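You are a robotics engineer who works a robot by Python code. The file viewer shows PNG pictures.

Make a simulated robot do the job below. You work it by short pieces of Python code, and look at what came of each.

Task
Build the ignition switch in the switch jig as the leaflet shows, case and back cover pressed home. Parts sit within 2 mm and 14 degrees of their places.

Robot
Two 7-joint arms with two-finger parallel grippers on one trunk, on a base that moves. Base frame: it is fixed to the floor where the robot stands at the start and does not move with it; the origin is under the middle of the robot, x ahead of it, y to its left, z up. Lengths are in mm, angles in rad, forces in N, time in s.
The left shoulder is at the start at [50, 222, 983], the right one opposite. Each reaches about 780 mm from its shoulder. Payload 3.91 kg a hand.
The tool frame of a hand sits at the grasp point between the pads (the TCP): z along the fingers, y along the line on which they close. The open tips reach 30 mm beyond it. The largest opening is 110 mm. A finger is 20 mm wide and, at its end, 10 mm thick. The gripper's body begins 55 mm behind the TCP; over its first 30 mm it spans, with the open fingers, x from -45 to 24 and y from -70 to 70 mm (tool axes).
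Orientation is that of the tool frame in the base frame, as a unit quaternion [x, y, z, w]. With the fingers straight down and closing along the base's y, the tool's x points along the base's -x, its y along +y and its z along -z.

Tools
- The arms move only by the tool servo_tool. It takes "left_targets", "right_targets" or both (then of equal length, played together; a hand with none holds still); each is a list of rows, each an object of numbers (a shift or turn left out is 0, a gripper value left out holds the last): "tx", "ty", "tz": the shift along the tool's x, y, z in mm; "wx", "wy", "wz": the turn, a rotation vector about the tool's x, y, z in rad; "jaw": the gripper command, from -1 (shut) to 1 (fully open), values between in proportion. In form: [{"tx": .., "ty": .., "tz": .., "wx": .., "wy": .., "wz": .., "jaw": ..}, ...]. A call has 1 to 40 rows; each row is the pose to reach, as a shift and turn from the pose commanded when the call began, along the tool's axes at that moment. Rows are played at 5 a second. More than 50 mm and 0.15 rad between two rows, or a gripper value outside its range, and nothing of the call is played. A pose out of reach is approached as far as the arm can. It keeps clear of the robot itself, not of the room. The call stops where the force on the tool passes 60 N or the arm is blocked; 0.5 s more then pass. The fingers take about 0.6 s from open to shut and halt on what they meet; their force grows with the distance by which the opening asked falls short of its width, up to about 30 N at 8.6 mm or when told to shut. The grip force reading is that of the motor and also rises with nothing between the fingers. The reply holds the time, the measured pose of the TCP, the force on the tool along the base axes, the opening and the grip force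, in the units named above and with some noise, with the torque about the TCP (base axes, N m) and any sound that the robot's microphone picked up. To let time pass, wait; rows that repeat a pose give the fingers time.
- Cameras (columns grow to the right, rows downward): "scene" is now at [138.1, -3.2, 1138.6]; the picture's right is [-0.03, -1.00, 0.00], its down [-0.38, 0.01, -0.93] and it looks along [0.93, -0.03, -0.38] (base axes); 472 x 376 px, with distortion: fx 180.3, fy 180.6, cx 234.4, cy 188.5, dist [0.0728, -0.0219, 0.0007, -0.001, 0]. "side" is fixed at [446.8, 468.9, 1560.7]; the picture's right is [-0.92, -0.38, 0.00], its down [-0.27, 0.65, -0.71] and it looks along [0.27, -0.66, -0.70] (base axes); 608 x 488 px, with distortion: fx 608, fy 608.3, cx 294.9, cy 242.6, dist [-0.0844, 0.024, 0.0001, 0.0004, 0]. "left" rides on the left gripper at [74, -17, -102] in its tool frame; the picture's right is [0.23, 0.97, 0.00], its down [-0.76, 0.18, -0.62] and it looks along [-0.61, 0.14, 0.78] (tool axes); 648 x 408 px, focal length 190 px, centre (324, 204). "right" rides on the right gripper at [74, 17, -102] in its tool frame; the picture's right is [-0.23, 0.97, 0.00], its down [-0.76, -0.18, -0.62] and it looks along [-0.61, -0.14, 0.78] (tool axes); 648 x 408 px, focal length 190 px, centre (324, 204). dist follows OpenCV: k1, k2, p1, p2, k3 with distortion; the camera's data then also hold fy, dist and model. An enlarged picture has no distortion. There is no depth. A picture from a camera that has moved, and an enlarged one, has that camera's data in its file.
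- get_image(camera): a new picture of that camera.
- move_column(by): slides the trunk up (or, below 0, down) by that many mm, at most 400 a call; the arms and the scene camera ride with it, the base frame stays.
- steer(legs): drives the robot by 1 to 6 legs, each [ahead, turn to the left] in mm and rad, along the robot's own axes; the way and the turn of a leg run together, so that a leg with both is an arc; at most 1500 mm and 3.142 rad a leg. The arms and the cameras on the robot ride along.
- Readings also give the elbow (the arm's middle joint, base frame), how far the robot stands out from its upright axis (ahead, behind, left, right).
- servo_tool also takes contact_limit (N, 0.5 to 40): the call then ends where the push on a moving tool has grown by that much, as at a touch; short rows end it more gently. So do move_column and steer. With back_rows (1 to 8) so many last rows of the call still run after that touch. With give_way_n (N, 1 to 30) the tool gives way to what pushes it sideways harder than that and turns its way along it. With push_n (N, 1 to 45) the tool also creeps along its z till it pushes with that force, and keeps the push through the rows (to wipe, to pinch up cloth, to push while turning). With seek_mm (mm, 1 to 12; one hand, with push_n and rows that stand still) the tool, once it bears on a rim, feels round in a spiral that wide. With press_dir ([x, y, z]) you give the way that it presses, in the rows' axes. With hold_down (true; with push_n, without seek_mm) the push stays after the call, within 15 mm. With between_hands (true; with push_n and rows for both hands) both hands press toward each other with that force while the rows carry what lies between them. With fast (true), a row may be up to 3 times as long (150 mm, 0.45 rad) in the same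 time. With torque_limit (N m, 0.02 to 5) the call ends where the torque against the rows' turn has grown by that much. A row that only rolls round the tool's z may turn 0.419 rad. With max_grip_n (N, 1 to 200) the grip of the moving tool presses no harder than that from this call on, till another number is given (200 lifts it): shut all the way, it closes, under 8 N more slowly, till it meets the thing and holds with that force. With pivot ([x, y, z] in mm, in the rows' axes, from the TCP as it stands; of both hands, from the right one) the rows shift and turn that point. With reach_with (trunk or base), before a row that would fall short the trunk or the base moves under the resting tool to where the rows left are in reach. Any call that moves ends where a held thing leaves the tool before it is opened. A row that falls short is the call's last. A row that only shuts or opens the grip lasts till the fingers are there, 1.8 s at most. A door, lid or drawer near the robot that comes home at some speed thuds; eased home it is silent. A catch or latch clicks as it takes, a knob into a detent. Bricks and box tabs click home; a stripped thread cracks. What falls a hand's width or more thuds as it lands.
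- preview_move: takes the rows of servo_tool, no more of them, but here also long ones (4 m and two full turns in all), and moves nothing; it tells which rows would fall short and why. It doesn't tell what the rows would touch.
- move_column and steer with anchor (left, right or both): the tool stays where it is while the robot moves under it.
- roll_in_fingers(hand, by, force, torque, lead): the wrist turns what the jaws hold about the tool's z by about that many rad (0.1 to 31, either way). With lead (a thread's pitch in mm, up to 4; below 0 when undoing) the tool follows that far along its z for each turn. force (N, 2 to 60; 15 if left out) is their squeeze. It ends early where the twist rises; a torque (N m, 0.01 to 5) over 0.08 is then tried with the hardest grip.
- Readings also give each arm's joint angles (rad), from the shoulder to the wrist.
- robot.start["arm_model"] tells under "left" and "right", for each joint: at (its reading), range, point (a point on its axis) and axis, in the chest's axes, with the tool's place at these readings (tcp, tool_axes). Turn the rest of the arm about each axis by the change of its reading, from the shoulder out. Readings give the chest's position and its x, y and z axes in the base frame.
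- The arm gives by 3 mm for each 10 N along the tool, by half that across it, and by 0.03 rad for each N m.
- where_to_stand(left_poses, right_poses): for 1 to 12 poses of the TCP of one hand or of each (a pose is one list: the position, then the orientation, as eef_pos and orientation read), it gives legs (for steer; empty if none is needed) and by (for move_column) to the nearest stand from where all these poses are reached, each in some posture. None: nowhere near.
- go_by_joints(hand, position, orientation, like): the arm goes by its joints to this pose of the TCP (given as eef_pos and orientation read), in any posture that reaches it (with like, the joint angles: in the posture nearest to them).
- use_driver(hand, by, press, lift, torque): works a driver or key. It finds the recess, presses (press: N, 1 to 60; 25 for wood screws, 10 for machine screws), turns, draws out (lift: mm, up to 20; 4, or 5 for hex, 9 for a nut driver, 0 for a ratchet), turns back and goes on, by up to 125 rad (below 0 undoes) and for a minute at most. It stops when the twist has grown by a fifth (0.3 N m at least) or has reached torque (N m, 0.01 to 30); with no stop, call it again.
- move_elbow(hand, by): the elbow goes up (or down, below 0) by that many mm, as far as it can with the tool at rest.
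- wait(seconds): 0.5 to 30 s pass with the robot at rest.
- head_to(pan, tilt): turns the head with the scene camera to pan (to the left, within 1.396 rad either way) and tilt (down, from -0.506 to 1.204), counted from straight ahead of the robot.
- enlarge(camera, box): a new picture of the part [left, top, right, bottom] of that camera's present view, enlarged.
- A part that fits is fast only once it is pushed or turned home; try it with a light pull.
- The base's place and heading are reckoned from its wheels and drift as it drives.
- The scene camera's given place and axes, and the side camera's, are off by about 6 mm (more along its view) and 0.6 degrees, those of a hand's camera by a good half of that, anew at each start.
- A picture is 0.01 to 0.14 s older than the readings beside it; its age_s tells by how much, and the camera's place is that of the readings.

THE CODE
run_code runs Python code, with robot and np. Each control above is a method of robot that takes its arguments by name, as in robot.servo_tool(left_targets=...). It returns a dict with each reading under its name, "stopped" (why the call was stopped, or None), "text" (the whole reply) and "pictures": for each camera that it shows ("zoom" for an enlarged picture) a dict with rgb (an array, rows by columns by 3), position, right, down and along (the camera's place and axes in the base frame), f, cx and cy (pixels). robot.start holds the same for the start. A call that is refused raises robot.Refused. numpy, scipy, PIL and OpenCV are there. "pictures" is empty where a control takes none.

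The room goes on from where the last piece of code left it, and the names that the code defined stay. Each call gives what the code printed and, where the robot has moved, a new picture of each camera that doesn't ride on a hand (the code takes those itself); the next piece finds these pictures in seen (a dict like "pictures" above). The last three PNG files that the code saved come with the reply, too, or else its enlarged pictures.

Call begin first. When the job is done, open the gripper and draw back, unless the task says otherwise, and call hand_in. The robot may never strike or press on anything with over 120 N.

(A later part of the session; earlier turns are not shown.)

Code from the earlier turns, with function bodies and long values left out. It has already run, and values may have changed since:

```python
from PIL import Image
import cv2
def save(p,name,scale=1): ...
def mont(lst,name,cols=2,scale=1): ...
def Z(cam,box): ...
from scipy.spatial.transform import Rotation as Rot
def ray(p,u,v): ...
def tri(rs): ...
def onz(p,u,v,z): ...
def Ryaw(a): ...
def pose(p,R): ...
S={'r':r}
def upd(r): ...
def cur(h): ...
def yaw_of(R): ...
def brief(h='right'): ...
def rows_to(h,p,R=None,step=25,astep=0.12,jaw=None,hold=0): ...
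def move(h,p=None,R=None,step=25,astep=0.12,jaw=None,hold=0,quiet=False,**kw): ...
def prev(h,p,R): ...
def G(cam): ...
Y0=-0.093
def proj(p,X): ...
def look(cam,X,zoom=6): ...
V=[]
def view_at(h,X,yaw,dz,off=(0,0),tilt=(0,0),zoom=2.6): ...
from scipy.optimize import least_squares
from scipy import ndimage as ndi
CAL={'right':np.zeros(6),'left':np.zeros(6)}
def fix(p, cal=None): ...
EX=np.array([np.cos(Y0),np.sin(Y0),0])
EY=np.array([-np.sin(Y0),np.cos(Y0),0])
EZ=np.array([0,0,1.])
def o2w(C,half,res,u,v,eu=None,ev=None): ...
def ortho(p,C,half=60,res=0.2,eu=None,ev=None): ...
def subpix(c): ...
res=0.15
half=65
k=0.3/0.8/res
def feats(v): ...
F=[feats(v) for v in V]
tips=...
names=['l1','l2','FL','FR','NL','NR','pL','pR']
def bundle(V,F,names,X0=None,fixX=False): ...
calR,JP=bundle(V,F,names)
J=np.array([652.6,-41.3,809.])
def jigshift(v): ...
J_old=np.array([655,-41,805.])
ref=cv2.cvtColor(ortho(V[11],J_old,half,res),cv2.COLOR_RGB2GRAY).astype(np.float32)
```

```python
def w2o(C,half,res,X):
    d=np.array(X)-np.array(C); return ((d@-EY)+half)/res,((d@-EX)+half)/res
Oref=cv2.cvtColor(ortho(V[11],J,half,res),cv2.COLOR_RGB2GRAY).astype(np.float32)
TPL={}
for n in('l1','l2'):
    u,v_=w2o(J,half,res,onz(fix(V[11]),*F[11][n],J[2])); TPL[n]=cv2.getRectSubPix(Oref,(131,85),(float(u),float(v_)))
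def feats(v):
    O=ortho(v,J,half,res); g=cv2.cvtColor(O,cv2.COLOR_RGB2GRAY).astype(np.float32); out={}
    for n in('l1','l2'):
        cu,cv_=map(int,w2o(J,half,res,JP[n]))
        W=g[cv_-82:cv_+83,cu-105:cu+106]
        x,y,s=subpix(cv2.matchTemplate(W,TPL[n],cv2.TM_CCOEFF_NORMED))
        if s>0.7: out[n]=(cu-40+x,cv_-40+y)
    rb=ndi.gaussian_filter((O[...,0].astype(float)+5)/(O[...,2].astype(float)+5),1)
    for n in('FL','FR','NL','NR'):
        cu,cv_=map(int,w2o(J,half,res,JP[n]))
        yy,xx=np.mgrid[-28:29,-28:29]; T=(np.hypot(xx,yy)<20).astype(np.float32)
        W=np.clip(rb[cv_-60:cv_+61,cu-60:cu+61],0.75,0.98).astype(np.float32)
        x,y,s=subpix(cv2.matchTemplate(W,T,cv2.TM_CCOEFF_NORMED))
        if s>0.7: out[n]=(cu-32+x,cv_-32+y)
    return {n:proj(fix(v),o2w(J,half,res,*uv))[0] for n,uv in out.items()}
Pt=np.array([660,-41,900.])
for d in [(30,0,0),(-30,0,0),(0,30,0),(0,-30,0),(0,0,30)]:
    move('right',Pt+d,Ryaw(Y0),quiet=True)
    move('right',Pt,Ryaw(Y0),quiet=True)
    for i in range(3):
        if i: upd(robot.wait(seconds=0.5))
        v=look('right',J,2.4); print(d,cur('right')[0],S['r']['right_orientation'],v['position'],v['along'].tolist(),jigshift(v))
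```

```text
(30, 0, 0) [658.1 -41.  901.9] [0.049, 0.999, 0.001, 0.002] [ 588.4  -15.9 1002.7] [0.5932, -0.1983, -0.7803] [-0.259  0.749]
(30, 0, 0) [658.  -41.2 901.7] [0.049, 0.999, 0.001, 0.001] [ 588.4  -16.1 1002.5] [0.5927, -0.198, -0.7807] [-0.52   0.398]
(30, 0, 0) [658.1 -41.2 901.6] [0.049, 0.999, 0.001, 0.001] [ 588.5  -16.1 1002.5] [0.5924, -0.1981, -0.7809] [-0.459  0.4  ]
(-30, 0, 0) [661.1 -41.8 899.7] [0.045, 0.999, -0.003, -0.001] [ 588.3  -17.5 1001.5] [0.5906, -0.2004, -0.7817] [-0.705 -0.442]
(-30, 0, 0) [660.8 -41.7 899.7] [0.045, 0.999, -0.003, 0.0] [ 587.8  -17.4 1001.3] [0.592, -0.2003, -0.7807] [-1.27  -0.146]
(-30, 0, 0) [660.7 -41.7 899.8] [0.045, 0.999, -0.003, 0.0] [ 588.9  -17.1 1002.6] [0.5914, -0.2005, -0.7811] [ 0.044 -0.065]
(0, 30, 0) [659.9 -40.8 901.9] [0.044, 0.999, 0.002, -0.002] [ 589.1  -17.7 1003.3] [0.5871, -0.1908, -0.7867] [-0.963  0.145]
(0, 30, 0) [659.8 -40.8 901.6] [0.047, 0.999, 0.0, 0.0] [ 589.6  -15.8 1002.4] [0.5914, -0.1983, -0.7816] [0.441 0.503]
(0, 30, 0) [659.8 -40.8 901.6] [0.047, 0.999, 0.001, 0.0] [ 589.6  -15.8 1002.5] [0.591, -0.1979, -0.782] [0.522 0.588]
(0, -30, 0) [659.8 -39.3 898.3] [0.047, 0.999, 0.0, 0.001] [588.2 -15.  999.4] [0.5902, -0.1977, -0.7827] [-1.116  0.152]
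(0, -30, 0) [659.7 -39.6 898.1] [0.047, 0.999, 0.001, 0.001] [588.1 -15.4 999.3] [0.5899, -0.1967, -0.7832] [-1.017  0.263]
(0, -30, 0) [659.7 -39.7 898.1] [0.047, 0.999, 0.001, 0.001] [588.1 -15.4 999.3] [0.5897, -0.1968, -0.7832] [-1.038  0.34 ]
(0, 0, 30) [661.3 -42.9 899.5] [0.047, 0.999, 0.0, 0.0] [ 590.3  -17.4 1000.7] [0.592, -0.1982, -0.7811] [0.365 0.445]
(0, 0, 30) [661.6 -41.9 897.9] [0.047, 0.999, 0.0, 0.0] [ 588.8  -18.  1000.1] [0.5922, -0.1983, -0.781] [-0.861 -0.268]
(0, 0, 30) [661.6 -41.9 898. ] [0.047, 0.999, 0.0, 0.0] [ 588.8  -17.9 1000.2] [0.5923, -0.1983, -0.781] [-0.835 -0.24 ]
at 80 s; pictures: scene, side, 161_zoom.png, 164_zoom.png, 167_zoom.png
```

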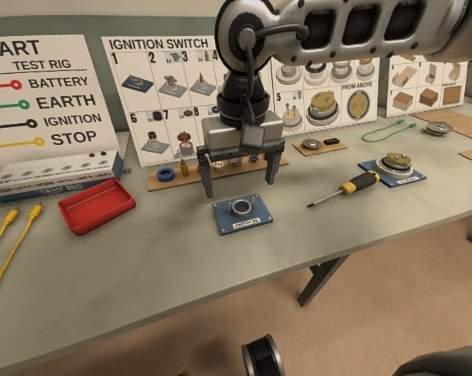

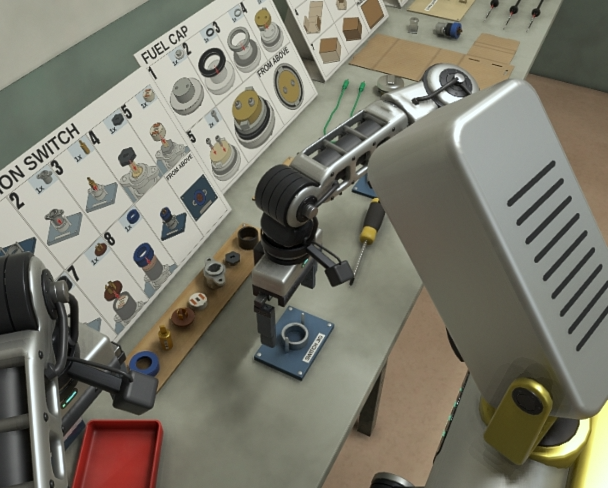

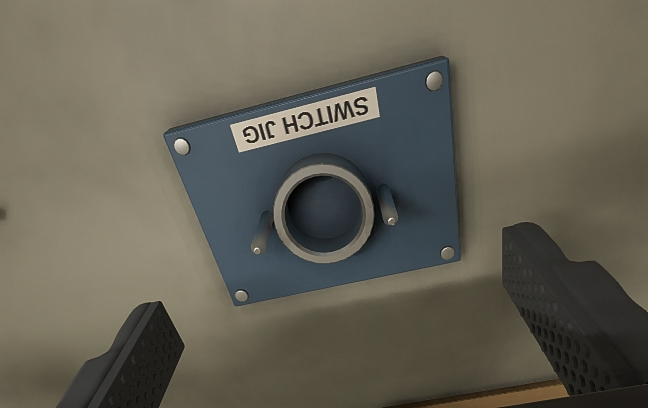

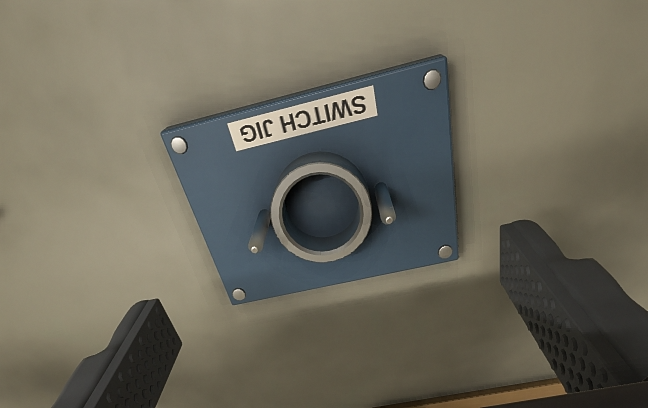

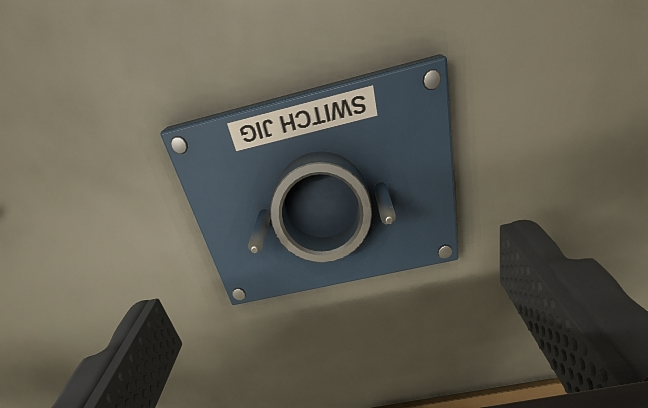

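```python
def reg(v,verbose=False,f=None,PTS=None,sp=1.0,sr=0.003):
    # refine the camera pose on known jig points
    q=fix(v); f=feats(v) if f is None else f; PTS=JP if PTS is None else PTS
    M0=np.stack([q['right'],q['down'],q['along']],1)
    def mk(x):
        o=dict(q);o['position']=q['position']+x[:3];M=Rot.from_rotvec(x[3:]).as_matrix()@M0
        o['right'],o['down'],o['along']=M.T;o['fixed']=True;return o
    def fun(x):
        o=mk(x); e=[(proj(o,PTS[n])[0]-f[n])/0.4 for n in f]
        return np.r_[np.ravel(e),x[:3]/sp,x[3:]/sr]
    s=least_squares(fun,np.zeros(6),x_scale=[1,1,1,.003,.003,.003],loss='soft_l1')
    if verbose: print('reg n',len(f),'d',s.x[:3],s.x[3:]*1000,'rms px %.2f'%(0.4*np.std(s.fun[:-6]) if len(f) else 0))
    o=mk(s.x);o['nf']=len(f);return o
# nominal camera in the tool frame
def nomcam(h):
    s=1 if h=='right' else -1
    Ms=[];
    return None
Ms=[v['tcp'][1].T@np.stack([v['right'],v['down'],v['along']],1) for v in V]
Mn=Rot.from_matrix(np.array(Ms)).mean().as_matrix(); print(Mn, np.mean([v['tcp'][1].T@(v['position']-v['tcp'][0]) for v in V],0),np.std([v['tcp'][1].T@(v['position']-v['tcp'][0]) for v in V],0))
CT={'right':(np.array([74,17,-102.])+Mn@calR[:3],Mn@Rot.from_rotvec(calR[3:]).as_matrix())}
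print(CT)
def tcp_of(q):
    c,M=CT[q['cam']]; R=np.stack([q['right'],q['down'],q['along']],1)@M.T
    return q['position']-R@c,R
def rel(h,d=(0,0,0),w=(0,0,0),n=1,hold=1,jaw=None,quiet=True,**kw):
    # shift d and turn w given in base axes
    R=cur(h)[1]; t=R.T@np.array(d,float); ww=R.T@np.array(w,float); rows=[]
    n=int(max(n,np.ceil(np.linalg.norm(t)/40),np.ceil(np.linalg.norm(ww)/0.12)))
    for i in list(range(1,n+1))+[n]*hold:
        s=i/n; r_=dict(tx=t[0]*s,ty=t[1]*s,tz=t[2]*s,wx=ww[0]*s,wy=ww[1]*s,wz=ww[2]*s)
        if jaw is not None: r_['jaw']=jaw
        rows.append({k:float(x) for k,x in r_.items()})
    r=upd(robot.servo_tool(**{h+'_targets':rows},**kw))
    if not quiet or r['stopped']: brief(h)
    return r
for d in [(0,0,0),(0.5,0,0),(0.5,0,0),(0.5,0,0),(-0.5,0,0),(-0.5,0,0),(0,0.5,0),(0,0.5,0),(0,-0.5,0),(0,-0.5,0),(0,0,-5),(0,0,-5),(0,0,10)]:
    rel('right',d); q=reg(look('right',J,2.4)); p,R=tcp_of(q)
    print(d,'read',cur('right')[0],'vis',p,'tip',p+30*R[:,2],R[:2,2]*1000,'yaw %.4f'%yaw_of(R),q['nf'],S['r']['chest position'])
```

```text
[[-0.227 -0.762 -0.607]
 [ 0.974 -0.178 -0.142]
 [ 0.    -0.623  0.782]] [  73.473   17.455 -101.577] [0.832 0.889 0.692]
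{'right': (array([  72.757,   18.174, -101.603]), array([[-0.227, -0.763, -0.605],
       [ 0.974, -0.176, -0.144],
       [ 0.003, -0.622,  0.783]]))}
(0, 0, 0) read [661.6 -41.8 898. ] vis [661.885 -41.639 898.323] tip [661.965 -41.608 868.323] [2.66  1.026] yaw -0.0946 6 [303.0, 109.0, 982.7]
(0.5, 0, 0) read [661.6 -41.8 898. ] vis [661.88  -41.646 898.344] tip [661.956 -41.616 868.344] [2.523 0.998] yaw -0.0945 6 [303.0, 109.0, 982.7]
(0.5, 0, 0) read [662.7 -41.9 899.8] vis [662.878 -42.115 899.297] tip [662.927 -42.062 869.297] [1.621 1.747] yaw -0.0946 6 [303.0, 109.0, 982.7]
(0.5, 0, 0) read [662.7 -41.8 899.9] vis [662.85  -42.053 899.395] tip [662.919 -42.007 869.395] [2.299 1.556] yaw -0.0938 6 [303.0, 109.0, 982.7]
(-0.5, 0, 0) read [662.7 -41.8 899.9] vis [662.84 -42.02 899.36] tip [662.908 -41.976 869.36 ] [2.298 1.489] yaw -0.0939 6 [303.0, 109.0, 982.7]
(-0.5, 0, 0) read [661.3 -41.  898. ] vis [662.367 -41.858 899.316] tip [662.392 -41.817 869.316] [0.845 1.339] yaw -0.0943 6 [303.0, 109.0, 982.7]
(0, 0.5, 0) read [661.3 -41.  898.2] vis [662.014 -41.645 899.593] tip [662.036 -41.589 869.593] [0.729 1.853] yaw -0.0947 6 [303.0, 109.0, 982.7]
(0, 0.5, 0) read [661.3 -41.8 899.1] vis [662.503 -40.52  899.455] tip [662.517 -40.518 869.455] [0.483 0.092] yaw -0.0946 6 [303.0, 109.1, 982.7]
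(0, -0.5, 0) read [661.3 -41.8 899. ] vis [662.465 -40.549 899.438] tip [662.476 -40.533 869.438] [0.386 0.503] yaw -0.0944 6 [303.0, 109.0, 982.7]
(0, -0.5, 0) read [662.  -41.7 899.5] vis [662.14  -41.221 899.259] tip [662.199 -41.149 869.259] [1.955 2.42 ] yaw -0.0945 6 [303.0, 109.0, 982.7]
(0, 0, -5) read [661.1 -41.9 894.8] vis [661.961 -41.554 895.201] tip [662.007 -41.569 865.201] [ 1.529 -0.531] yaw -0.0951 6 [303.1, 109.0, 982.7]
(0, 0, -5) read [660.2 -42.1 889.9] vis [662.445 -41.989 889.379] tip [662.483 -41.973 859.379] [1.248 0.562] yaw -0.0940 6 [303.0, 109.0, 982.7]
(0, 0, 10) read [661.5 -43.1 898.5] vis [662.384 -41.853 898.11 ] tip [662.468 -41.773 868.111] [2.798 2.665] yaw -0.0946 6 [303.0, 109.1, 982.7]
at 87 s; pictures: scene, side, 201_zoom.png, 204_zoom.png, 207_zoom.png
```

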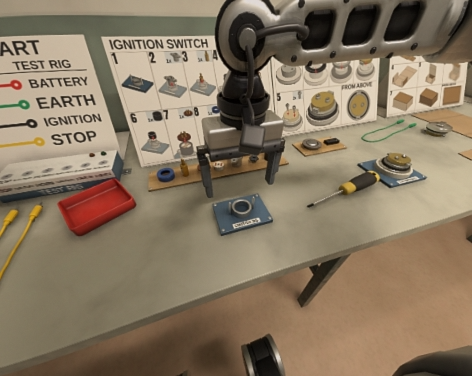

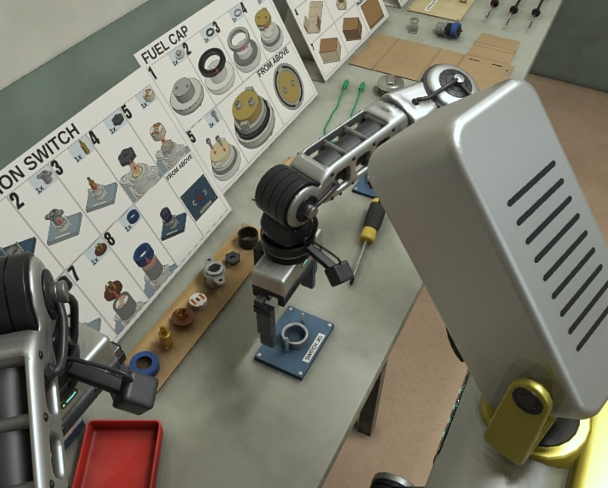

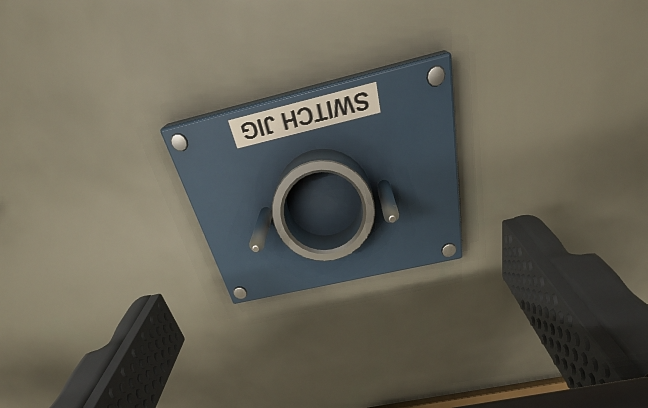

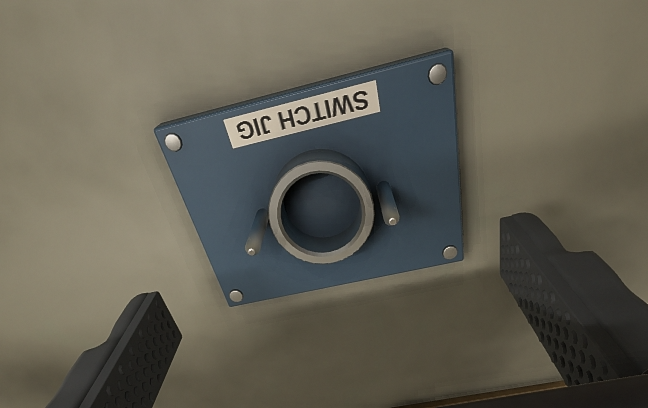

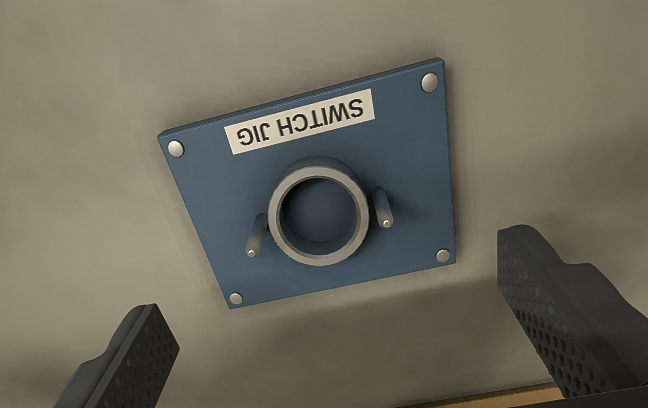

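```python
def blank(): Image.fromarray(np.zeros((8,8,3),np.uint8)).save('none.png')
PP={'blue':(836,88,823),'cyl':(826,42,835),'brown':(825,-10,820),'white':(823,-49,816),'hous':(818,-100,830),'star':(813,-151,818),'case':(807,-202,822)}
PV={k:[] for k in PP}
def shots(keys,zoom=6):
    out=[]
    for k in keys:
        v=look('right',PP[k],zoom); PV[k].append(v); out.append(v)
    return out
def up(v): return np.ascontiguousarray(v['rgb'][::-1,::-1])
move('right',[700,-41,930],Ryaw(Y0),quiet=True)
move('right',[835,-150,915],Ryaw(Y0),hold=2)
o=shots(['hous','star','case']); W1=look('right',PP['star'],1.6)
move('right',[845,-45,915],Ryaw(Y0),hold=2)
o+=shots(['brown','white']); W2=look('right',PP['white'],1.6)
move('right',[845,50,920],Ryaw(Y0),hold=2)
o+=shots(['blue','cyl']); W3=look('right',PP['cyl'],1.6)
mont([up(v) for v in o[:4]],'a.png');mont([up(v) for v in o[4:]+[W2]],'b.png')
```

```text
right t 89.8 pos [ 834.7 -151.3  915.2] yaw -0.094 z [ 0.  0. -1.] F [-0.5, -0.1, -0.3] M [0.0, -0.05, 0.0] open 110.2 grip 0.1 stop None
    ["right joints allow a turn about the tool's z of: [5.76, -0.349]"]
right t 91.3 pos [844.8 -43.4 914.8] yaw -0.096 z [ 0.  0. -1.] F [-0.9, 0.0, 0.3] M [0.0, -0.01, -0.01] open 110.2 grip 0.2 stop None
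    ["right joints allow a turn about the tool's z of: [5.585, -0.524]"]
right t 92.6 pos [843.3  47.4 918.9] yaw -0.088 z [ 0.  0. -1.] F [0.7, -0.6, -0.6] M [-0.01, -0.01, 0.02] open 110.2 grip 0.0 stop None
    ["right joints allow a turn about the tool's z of: [5.585, -0.698]"]
at 93 s; pictures: scene, side, a.png, b.png
```

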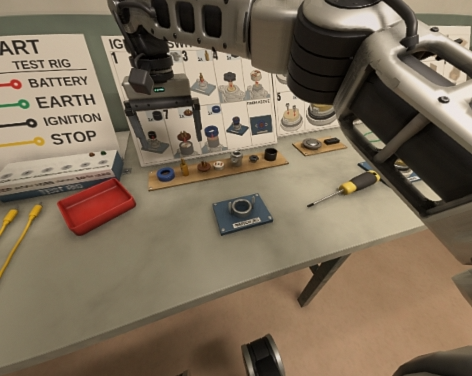

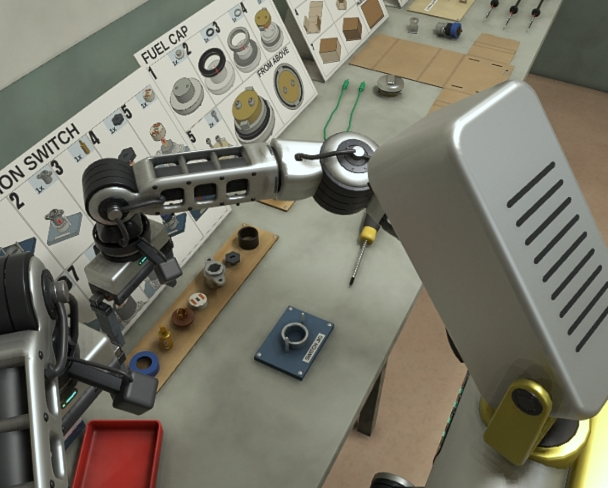

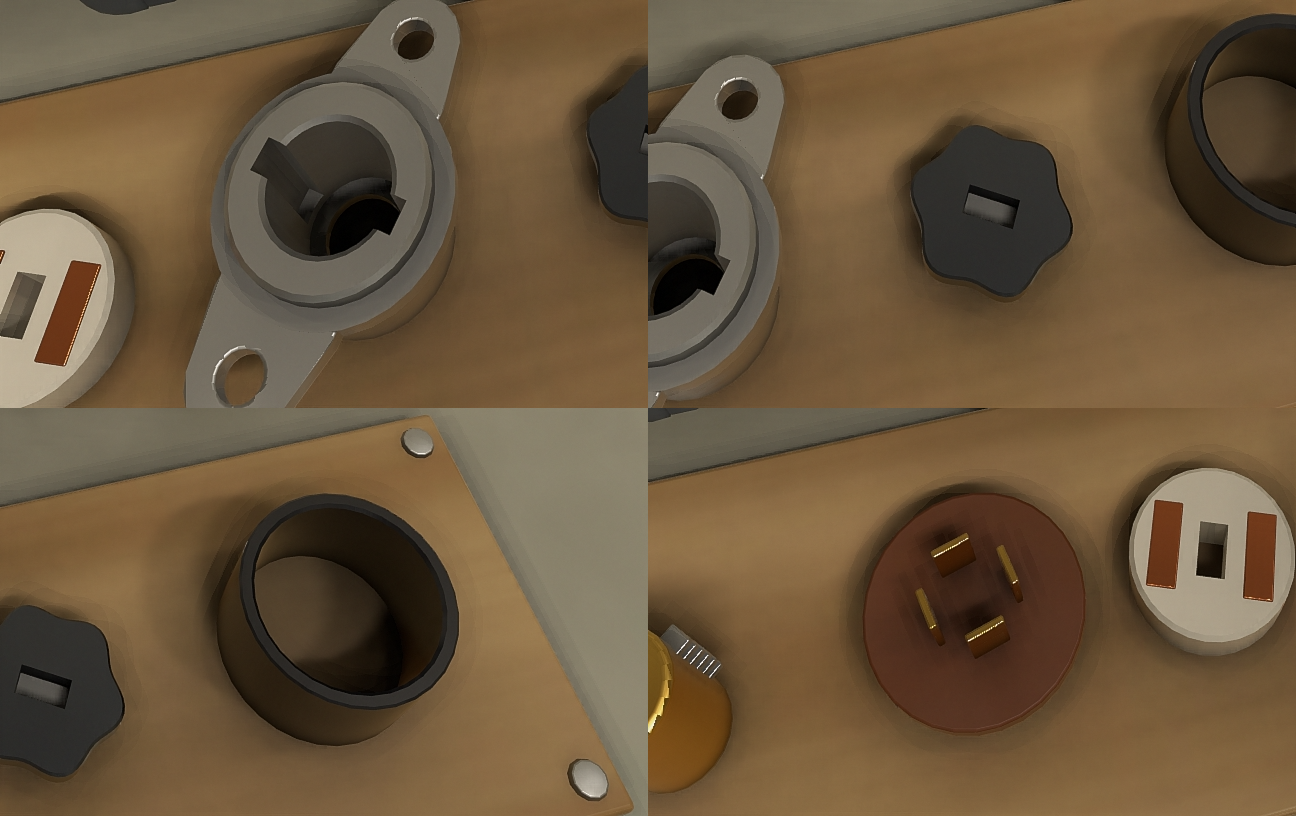

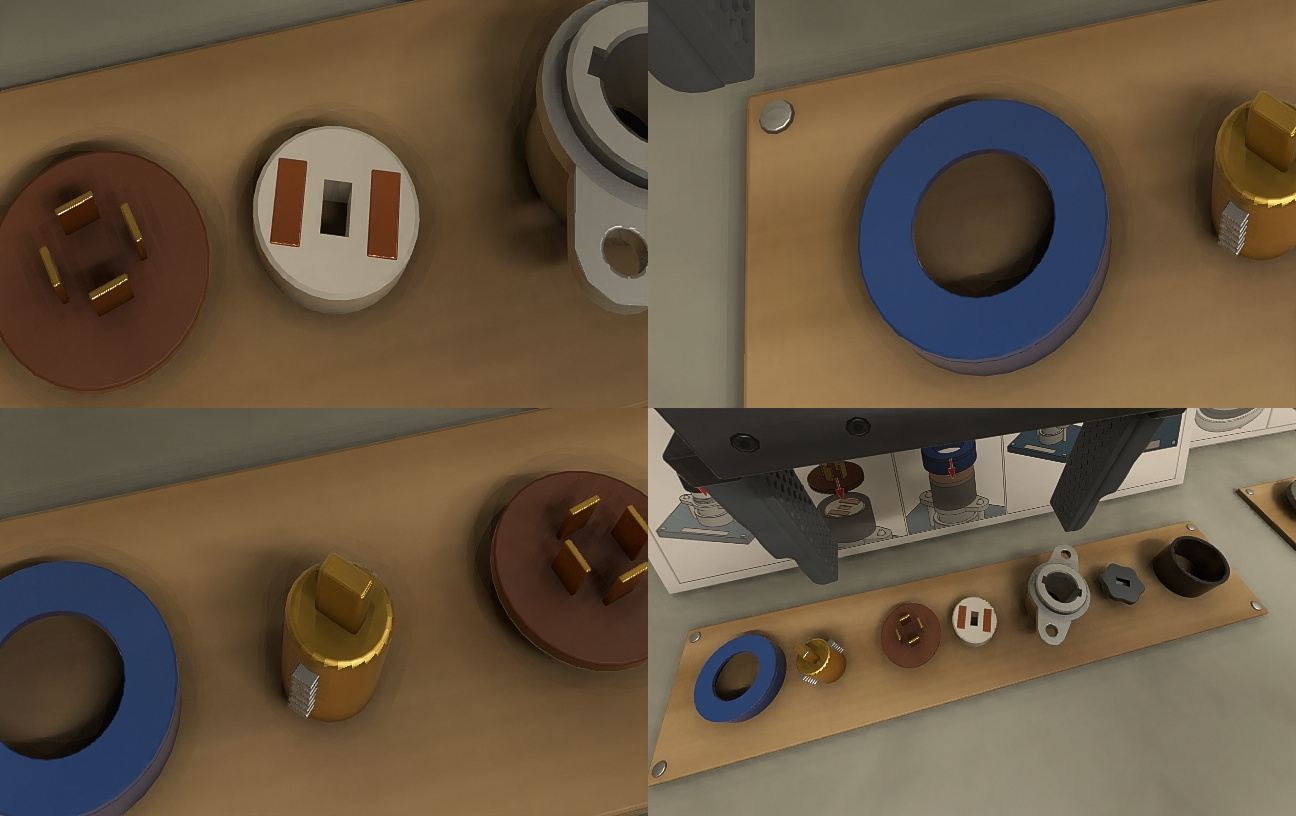

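```python
def Rp(yaw,pitch): return Ryaw(yaw)@Rot.from_rotvec([0,-pitch,0]).as_matrix()
print(Rp(0,0.87))
move('right',[780,40,950],Ryaw(Y0),quiet=True)
prev('right',[785,50,900],Rp(Y0,0.87))
move('right',[785,50,930],Rp(Y0,0.87),quiet=True)
move('right',[785,50,897],Rp(Y0,0.87),hold=2)
o=shots(['blue','cyl']); L1=look('right',PP['cyl'],1.6)
move('right',[778,-45,897],Rp(Y0,0.87),hold=2)
o+=shots(['brown','white']); L2=look('right',PP['white'],1.6)
move('right',[770,-125,897],Rp(Y0,0.87),hold=2)
o+=shots(['hous'],5);o+=shots(['star']); L3=look('right',PP['star'],1.6)
move('right',[765,-200,897],Rp(Y0,0.87),hold=2)
o+=shots(['case']); L4=look('right',PP['star'],1.6)
mont([up(v) for v in o[:4]],'a.png');mont([up(v) for v in o[4:]+[L2]],'b.png')
```

```text
[[-0.645  0.     0.764]
 [ 0.     1.     0.   ]
 [-0.764  0.    -0.645]]
every row is in reach
right t 96.4 pos [786.1  49.6 897.7] yaw -0.093 z [ 0.76  -0.074 -0.646] F [-0.5, 0.6, 0.2] M [0.02, 0.03, -0.02] open 110.2 grip 0.0 stop None
    ["right joints allow a turn about the tool's z of: [5.061, -1.92]"]
right t 97.8 pos [778.5 -45.4 894.2] yaw -0.092 z [ 0.76  -0.072 -0.646] F [0.3, 0.3, 1.4] M [0.0, -0.01, -0.03] open 110.2 grip 0.1 stop None
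    ["right joints allow a turn about the tool's z of: [5.236, -1.92]"]
right t 99.0 pos [ 769.4 -123.7  898. ] yaw -0.092 z [ 0.76  -0.072 -0.646] F [-0.7, 0.3, 0.3] M [0.01, -0.01, -0.02] open 110.2 grip 0.1 stop None
    ["right joints allow a turn about the tool's z of: [4.887, -1.571]"]
right t 100.3 pos [ 765.  -199.2  897.4] yaw -0.099 z [ 0.761 -0.067 -0.645] F [-0.2, -0.9, -0.9] M [-0.01, 0.01, 0.01] open 110.2 grip 0.1 stop None
    ["right joints allow a turn about the tool's z of: [5.061, -1.222]"]
at 100 s; pictures: scene, side, a.png, b.png
```

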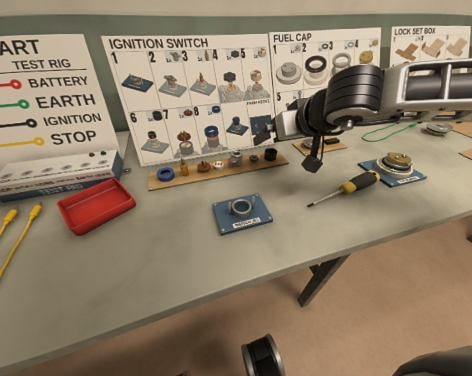

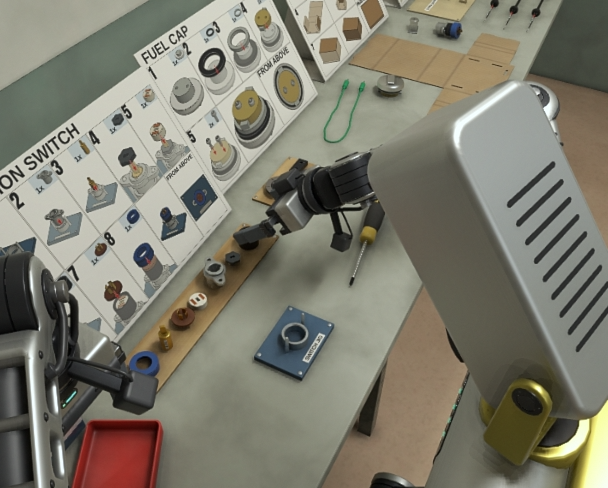

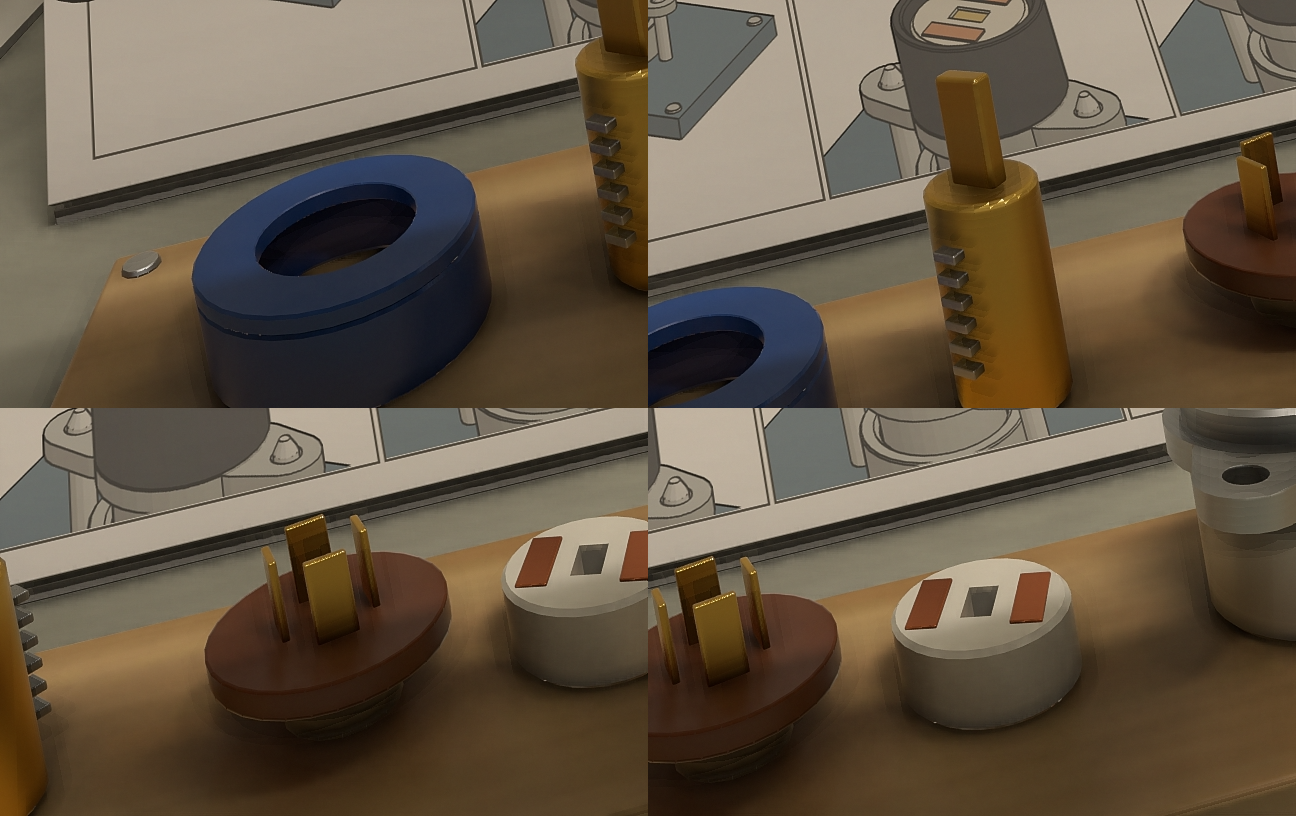

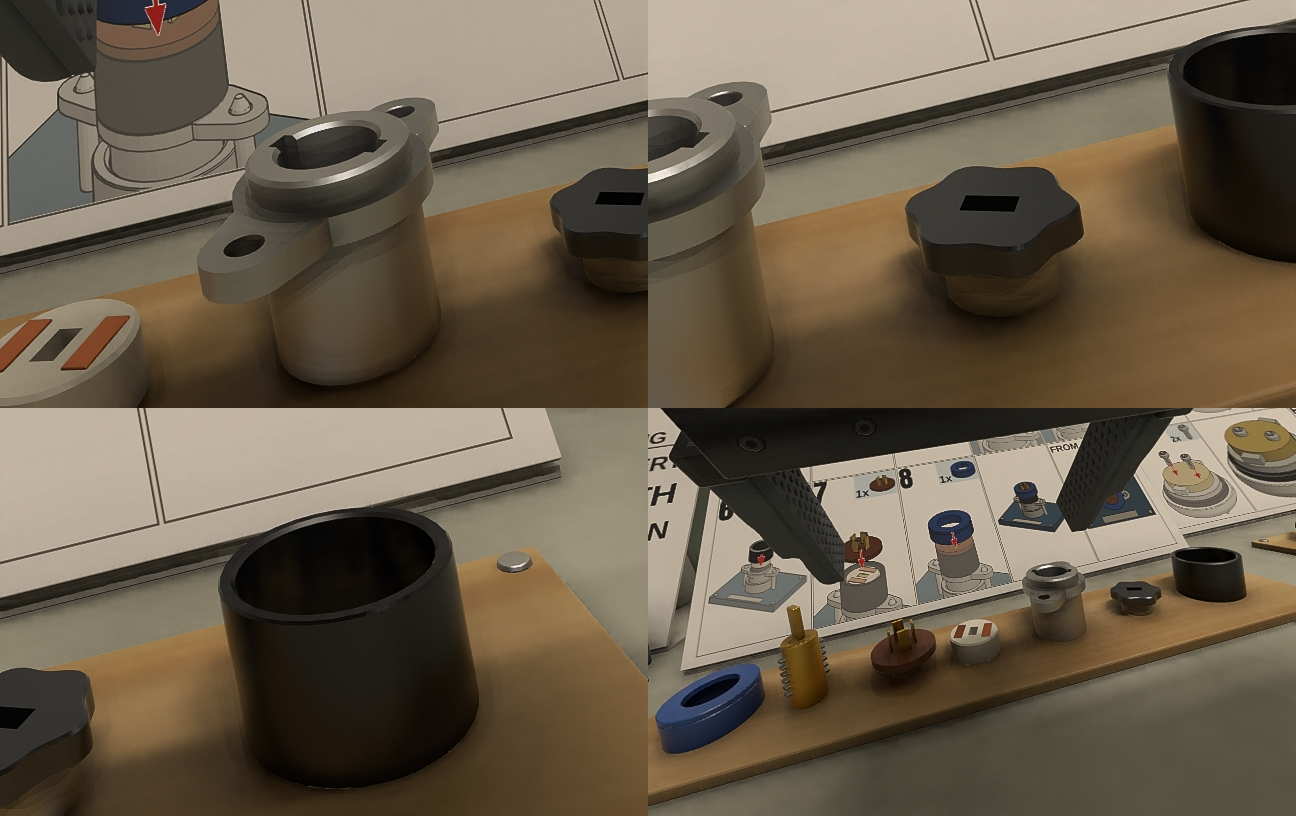

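```python
LB=np.array([905,-62,800.]); lu=-EY; lv=-(EX*np.sin(0.43)+EZ*np.cos(0.43))
def LP(u,h): return LB+lu*u-lv*h
move('right',[790,-190,960],Rp(Y0,0.87),quiet=True)
move('right',[820,-185,975],Rp(Y0,0.87),hold=1)
a1=[look('right',LP(u,h),z) for u,h,z in[(165,60,6),(82,70,6),(165,185,5),(82,185,5)]]
move('right',[830,-30,975],Rp(Y0,0.87),hold=1)
a2=[look('right',LP(u,h),z) for u,h,z in[(0,50,5),(-82,50,5),(0,185,5),(-82,185,5)]]
mont([ortho(v,LP(u,h),55,0.18,lu,lv) for v,(u,h) in zip(a1,[(165,60),(82,70),(165,185),(82,185)])],'a.png')
mont([ortho(v,LP(u,h),55,0.18,lu,lv) for v,(u,h) in zip(a2,[(0,50),(-82,50),(0,185),(-82,185)])],'b.png')
```

```text
right t 102.2 pos [ 821.8 -187.8  975.3] yaw -0.093 z [ 0.761 -0.07  -0.645] F [-0.2, -1.0, 0.6] M [0.01, 0.01, 0.02] open 110.2 grip 0.1 stop None
    ["right joints allow a turn about the tool's z of: [5.236, -1.047]"]
right t 104.3 pos [830.6 -28.2 976.7] yaw -0.095 z [ 0.76  -0.072 -0.646] F [0.4, 1.0, 0.2] M [0.0, 0.01, 0.0] open 110.2 grip 0.0 stop None
    ["right joints allow a turn about the tool's z of: [5.411, -1.396]"]
at 104 s; pictures: scene, side, a.png, b.png
```

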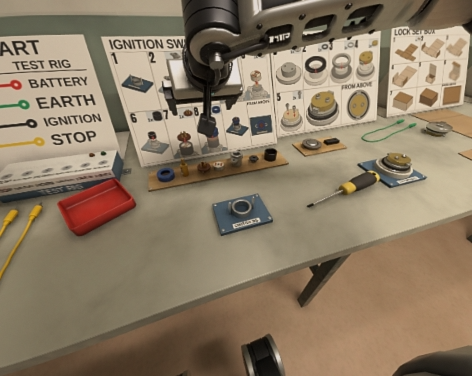

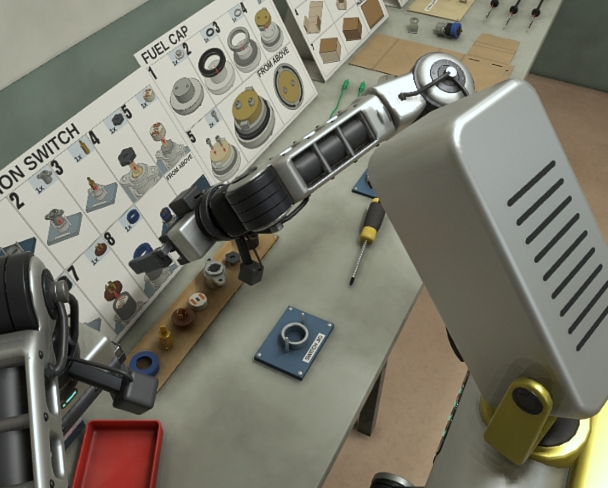

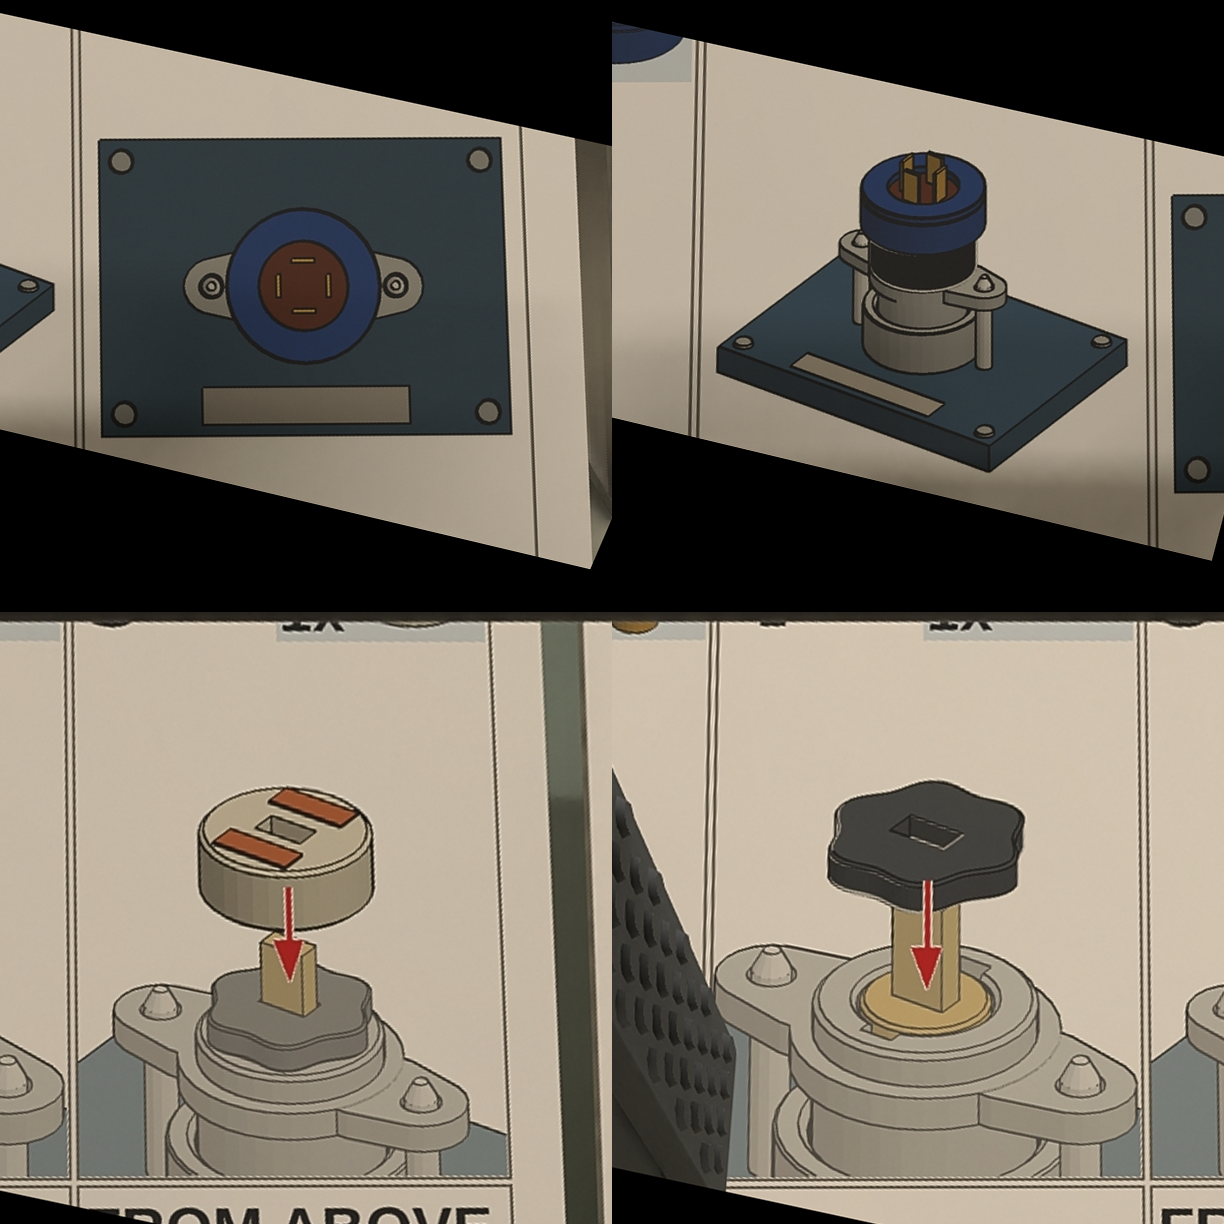

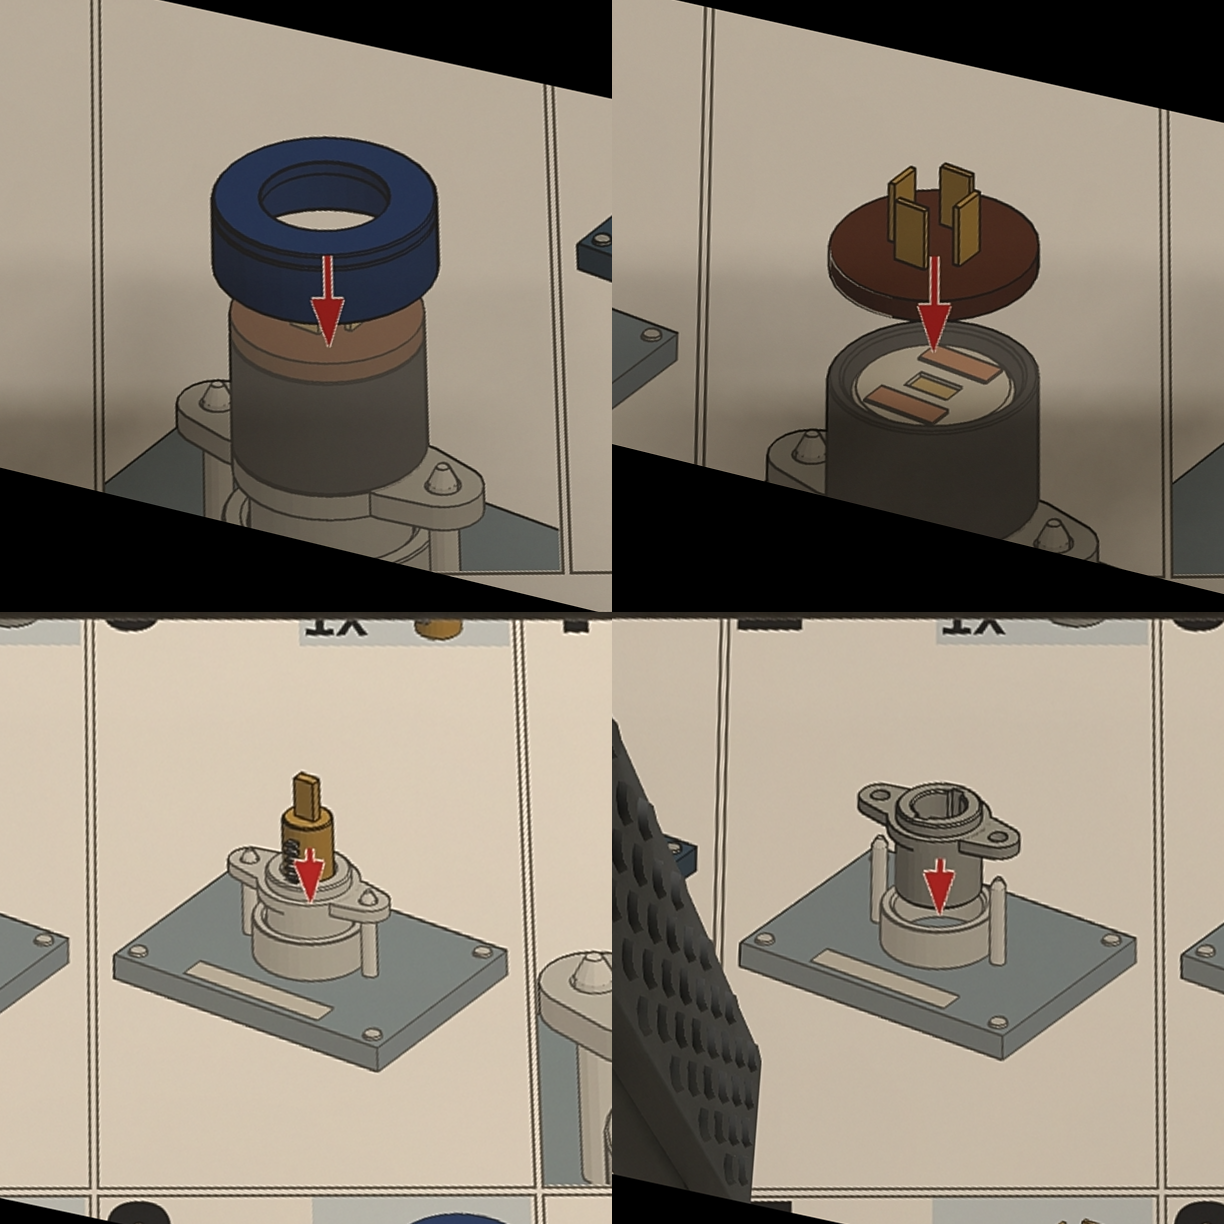

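```python
move('right',[740,-30,975],Ryaw(Y0),quiet=True)
move('right',[660,30,900],Ryaw(Y0),quiet=True)
FV=[]
for op in (110,60,30,-5):
    rel('right',jaw=float(np.clip(op/55-1,-1,1)),hold=3)
    p,R=cur('right')
    v=look('right',p+R@[0,0,20],2 if op>70 else 4); v['open']=S['r']['right_opening']; FV.append(v); print(v['open'],S['r']['right_gripper_force'])
def toolcam(v):
    c,M=CT[v['cam']]; q=dict(v); q['position']=c; q['right'],q['down'],q['along']=M.T; q['fixed']=True; return q
def draw(img,q,X,col=(255,0,0),sc=1,closed=False,dots=False):
    uv=(proj(q,X)+0.5)*sc-0.5
    if dots:
        for a_ in uv: cv2.circle(img,(int(a_[0]*16),int(a_[1]*16)),20,col,-1,cv2.LINE_AA,4)
    else: cv2.polylines(img,[np.int32(uv*16)],closed,col,1,cv2.LINE_AA,4)
ims=[]
for v in FV:
    im=np.clip(v['rgb']*1.6,0,255).astype(np.uint8); q=toolcam(v)
    for s in(1,-1):
        y=s*v['open']/2
        draw(im,q,[[10,y,0],[10,y,30],[-10,y,30],[-10,y,0]]); draw(im,q,[[10,y,30],[10,y+s*10,30]],(0,255,0))
    ims.append(im)
mont(ims,'a.png',scale=1.2)
```

```text
110.2 0.1
59.9 0.0
29.5 0.1
0.0 23.3
at 112 s; pictures: scene, side, a.png
```

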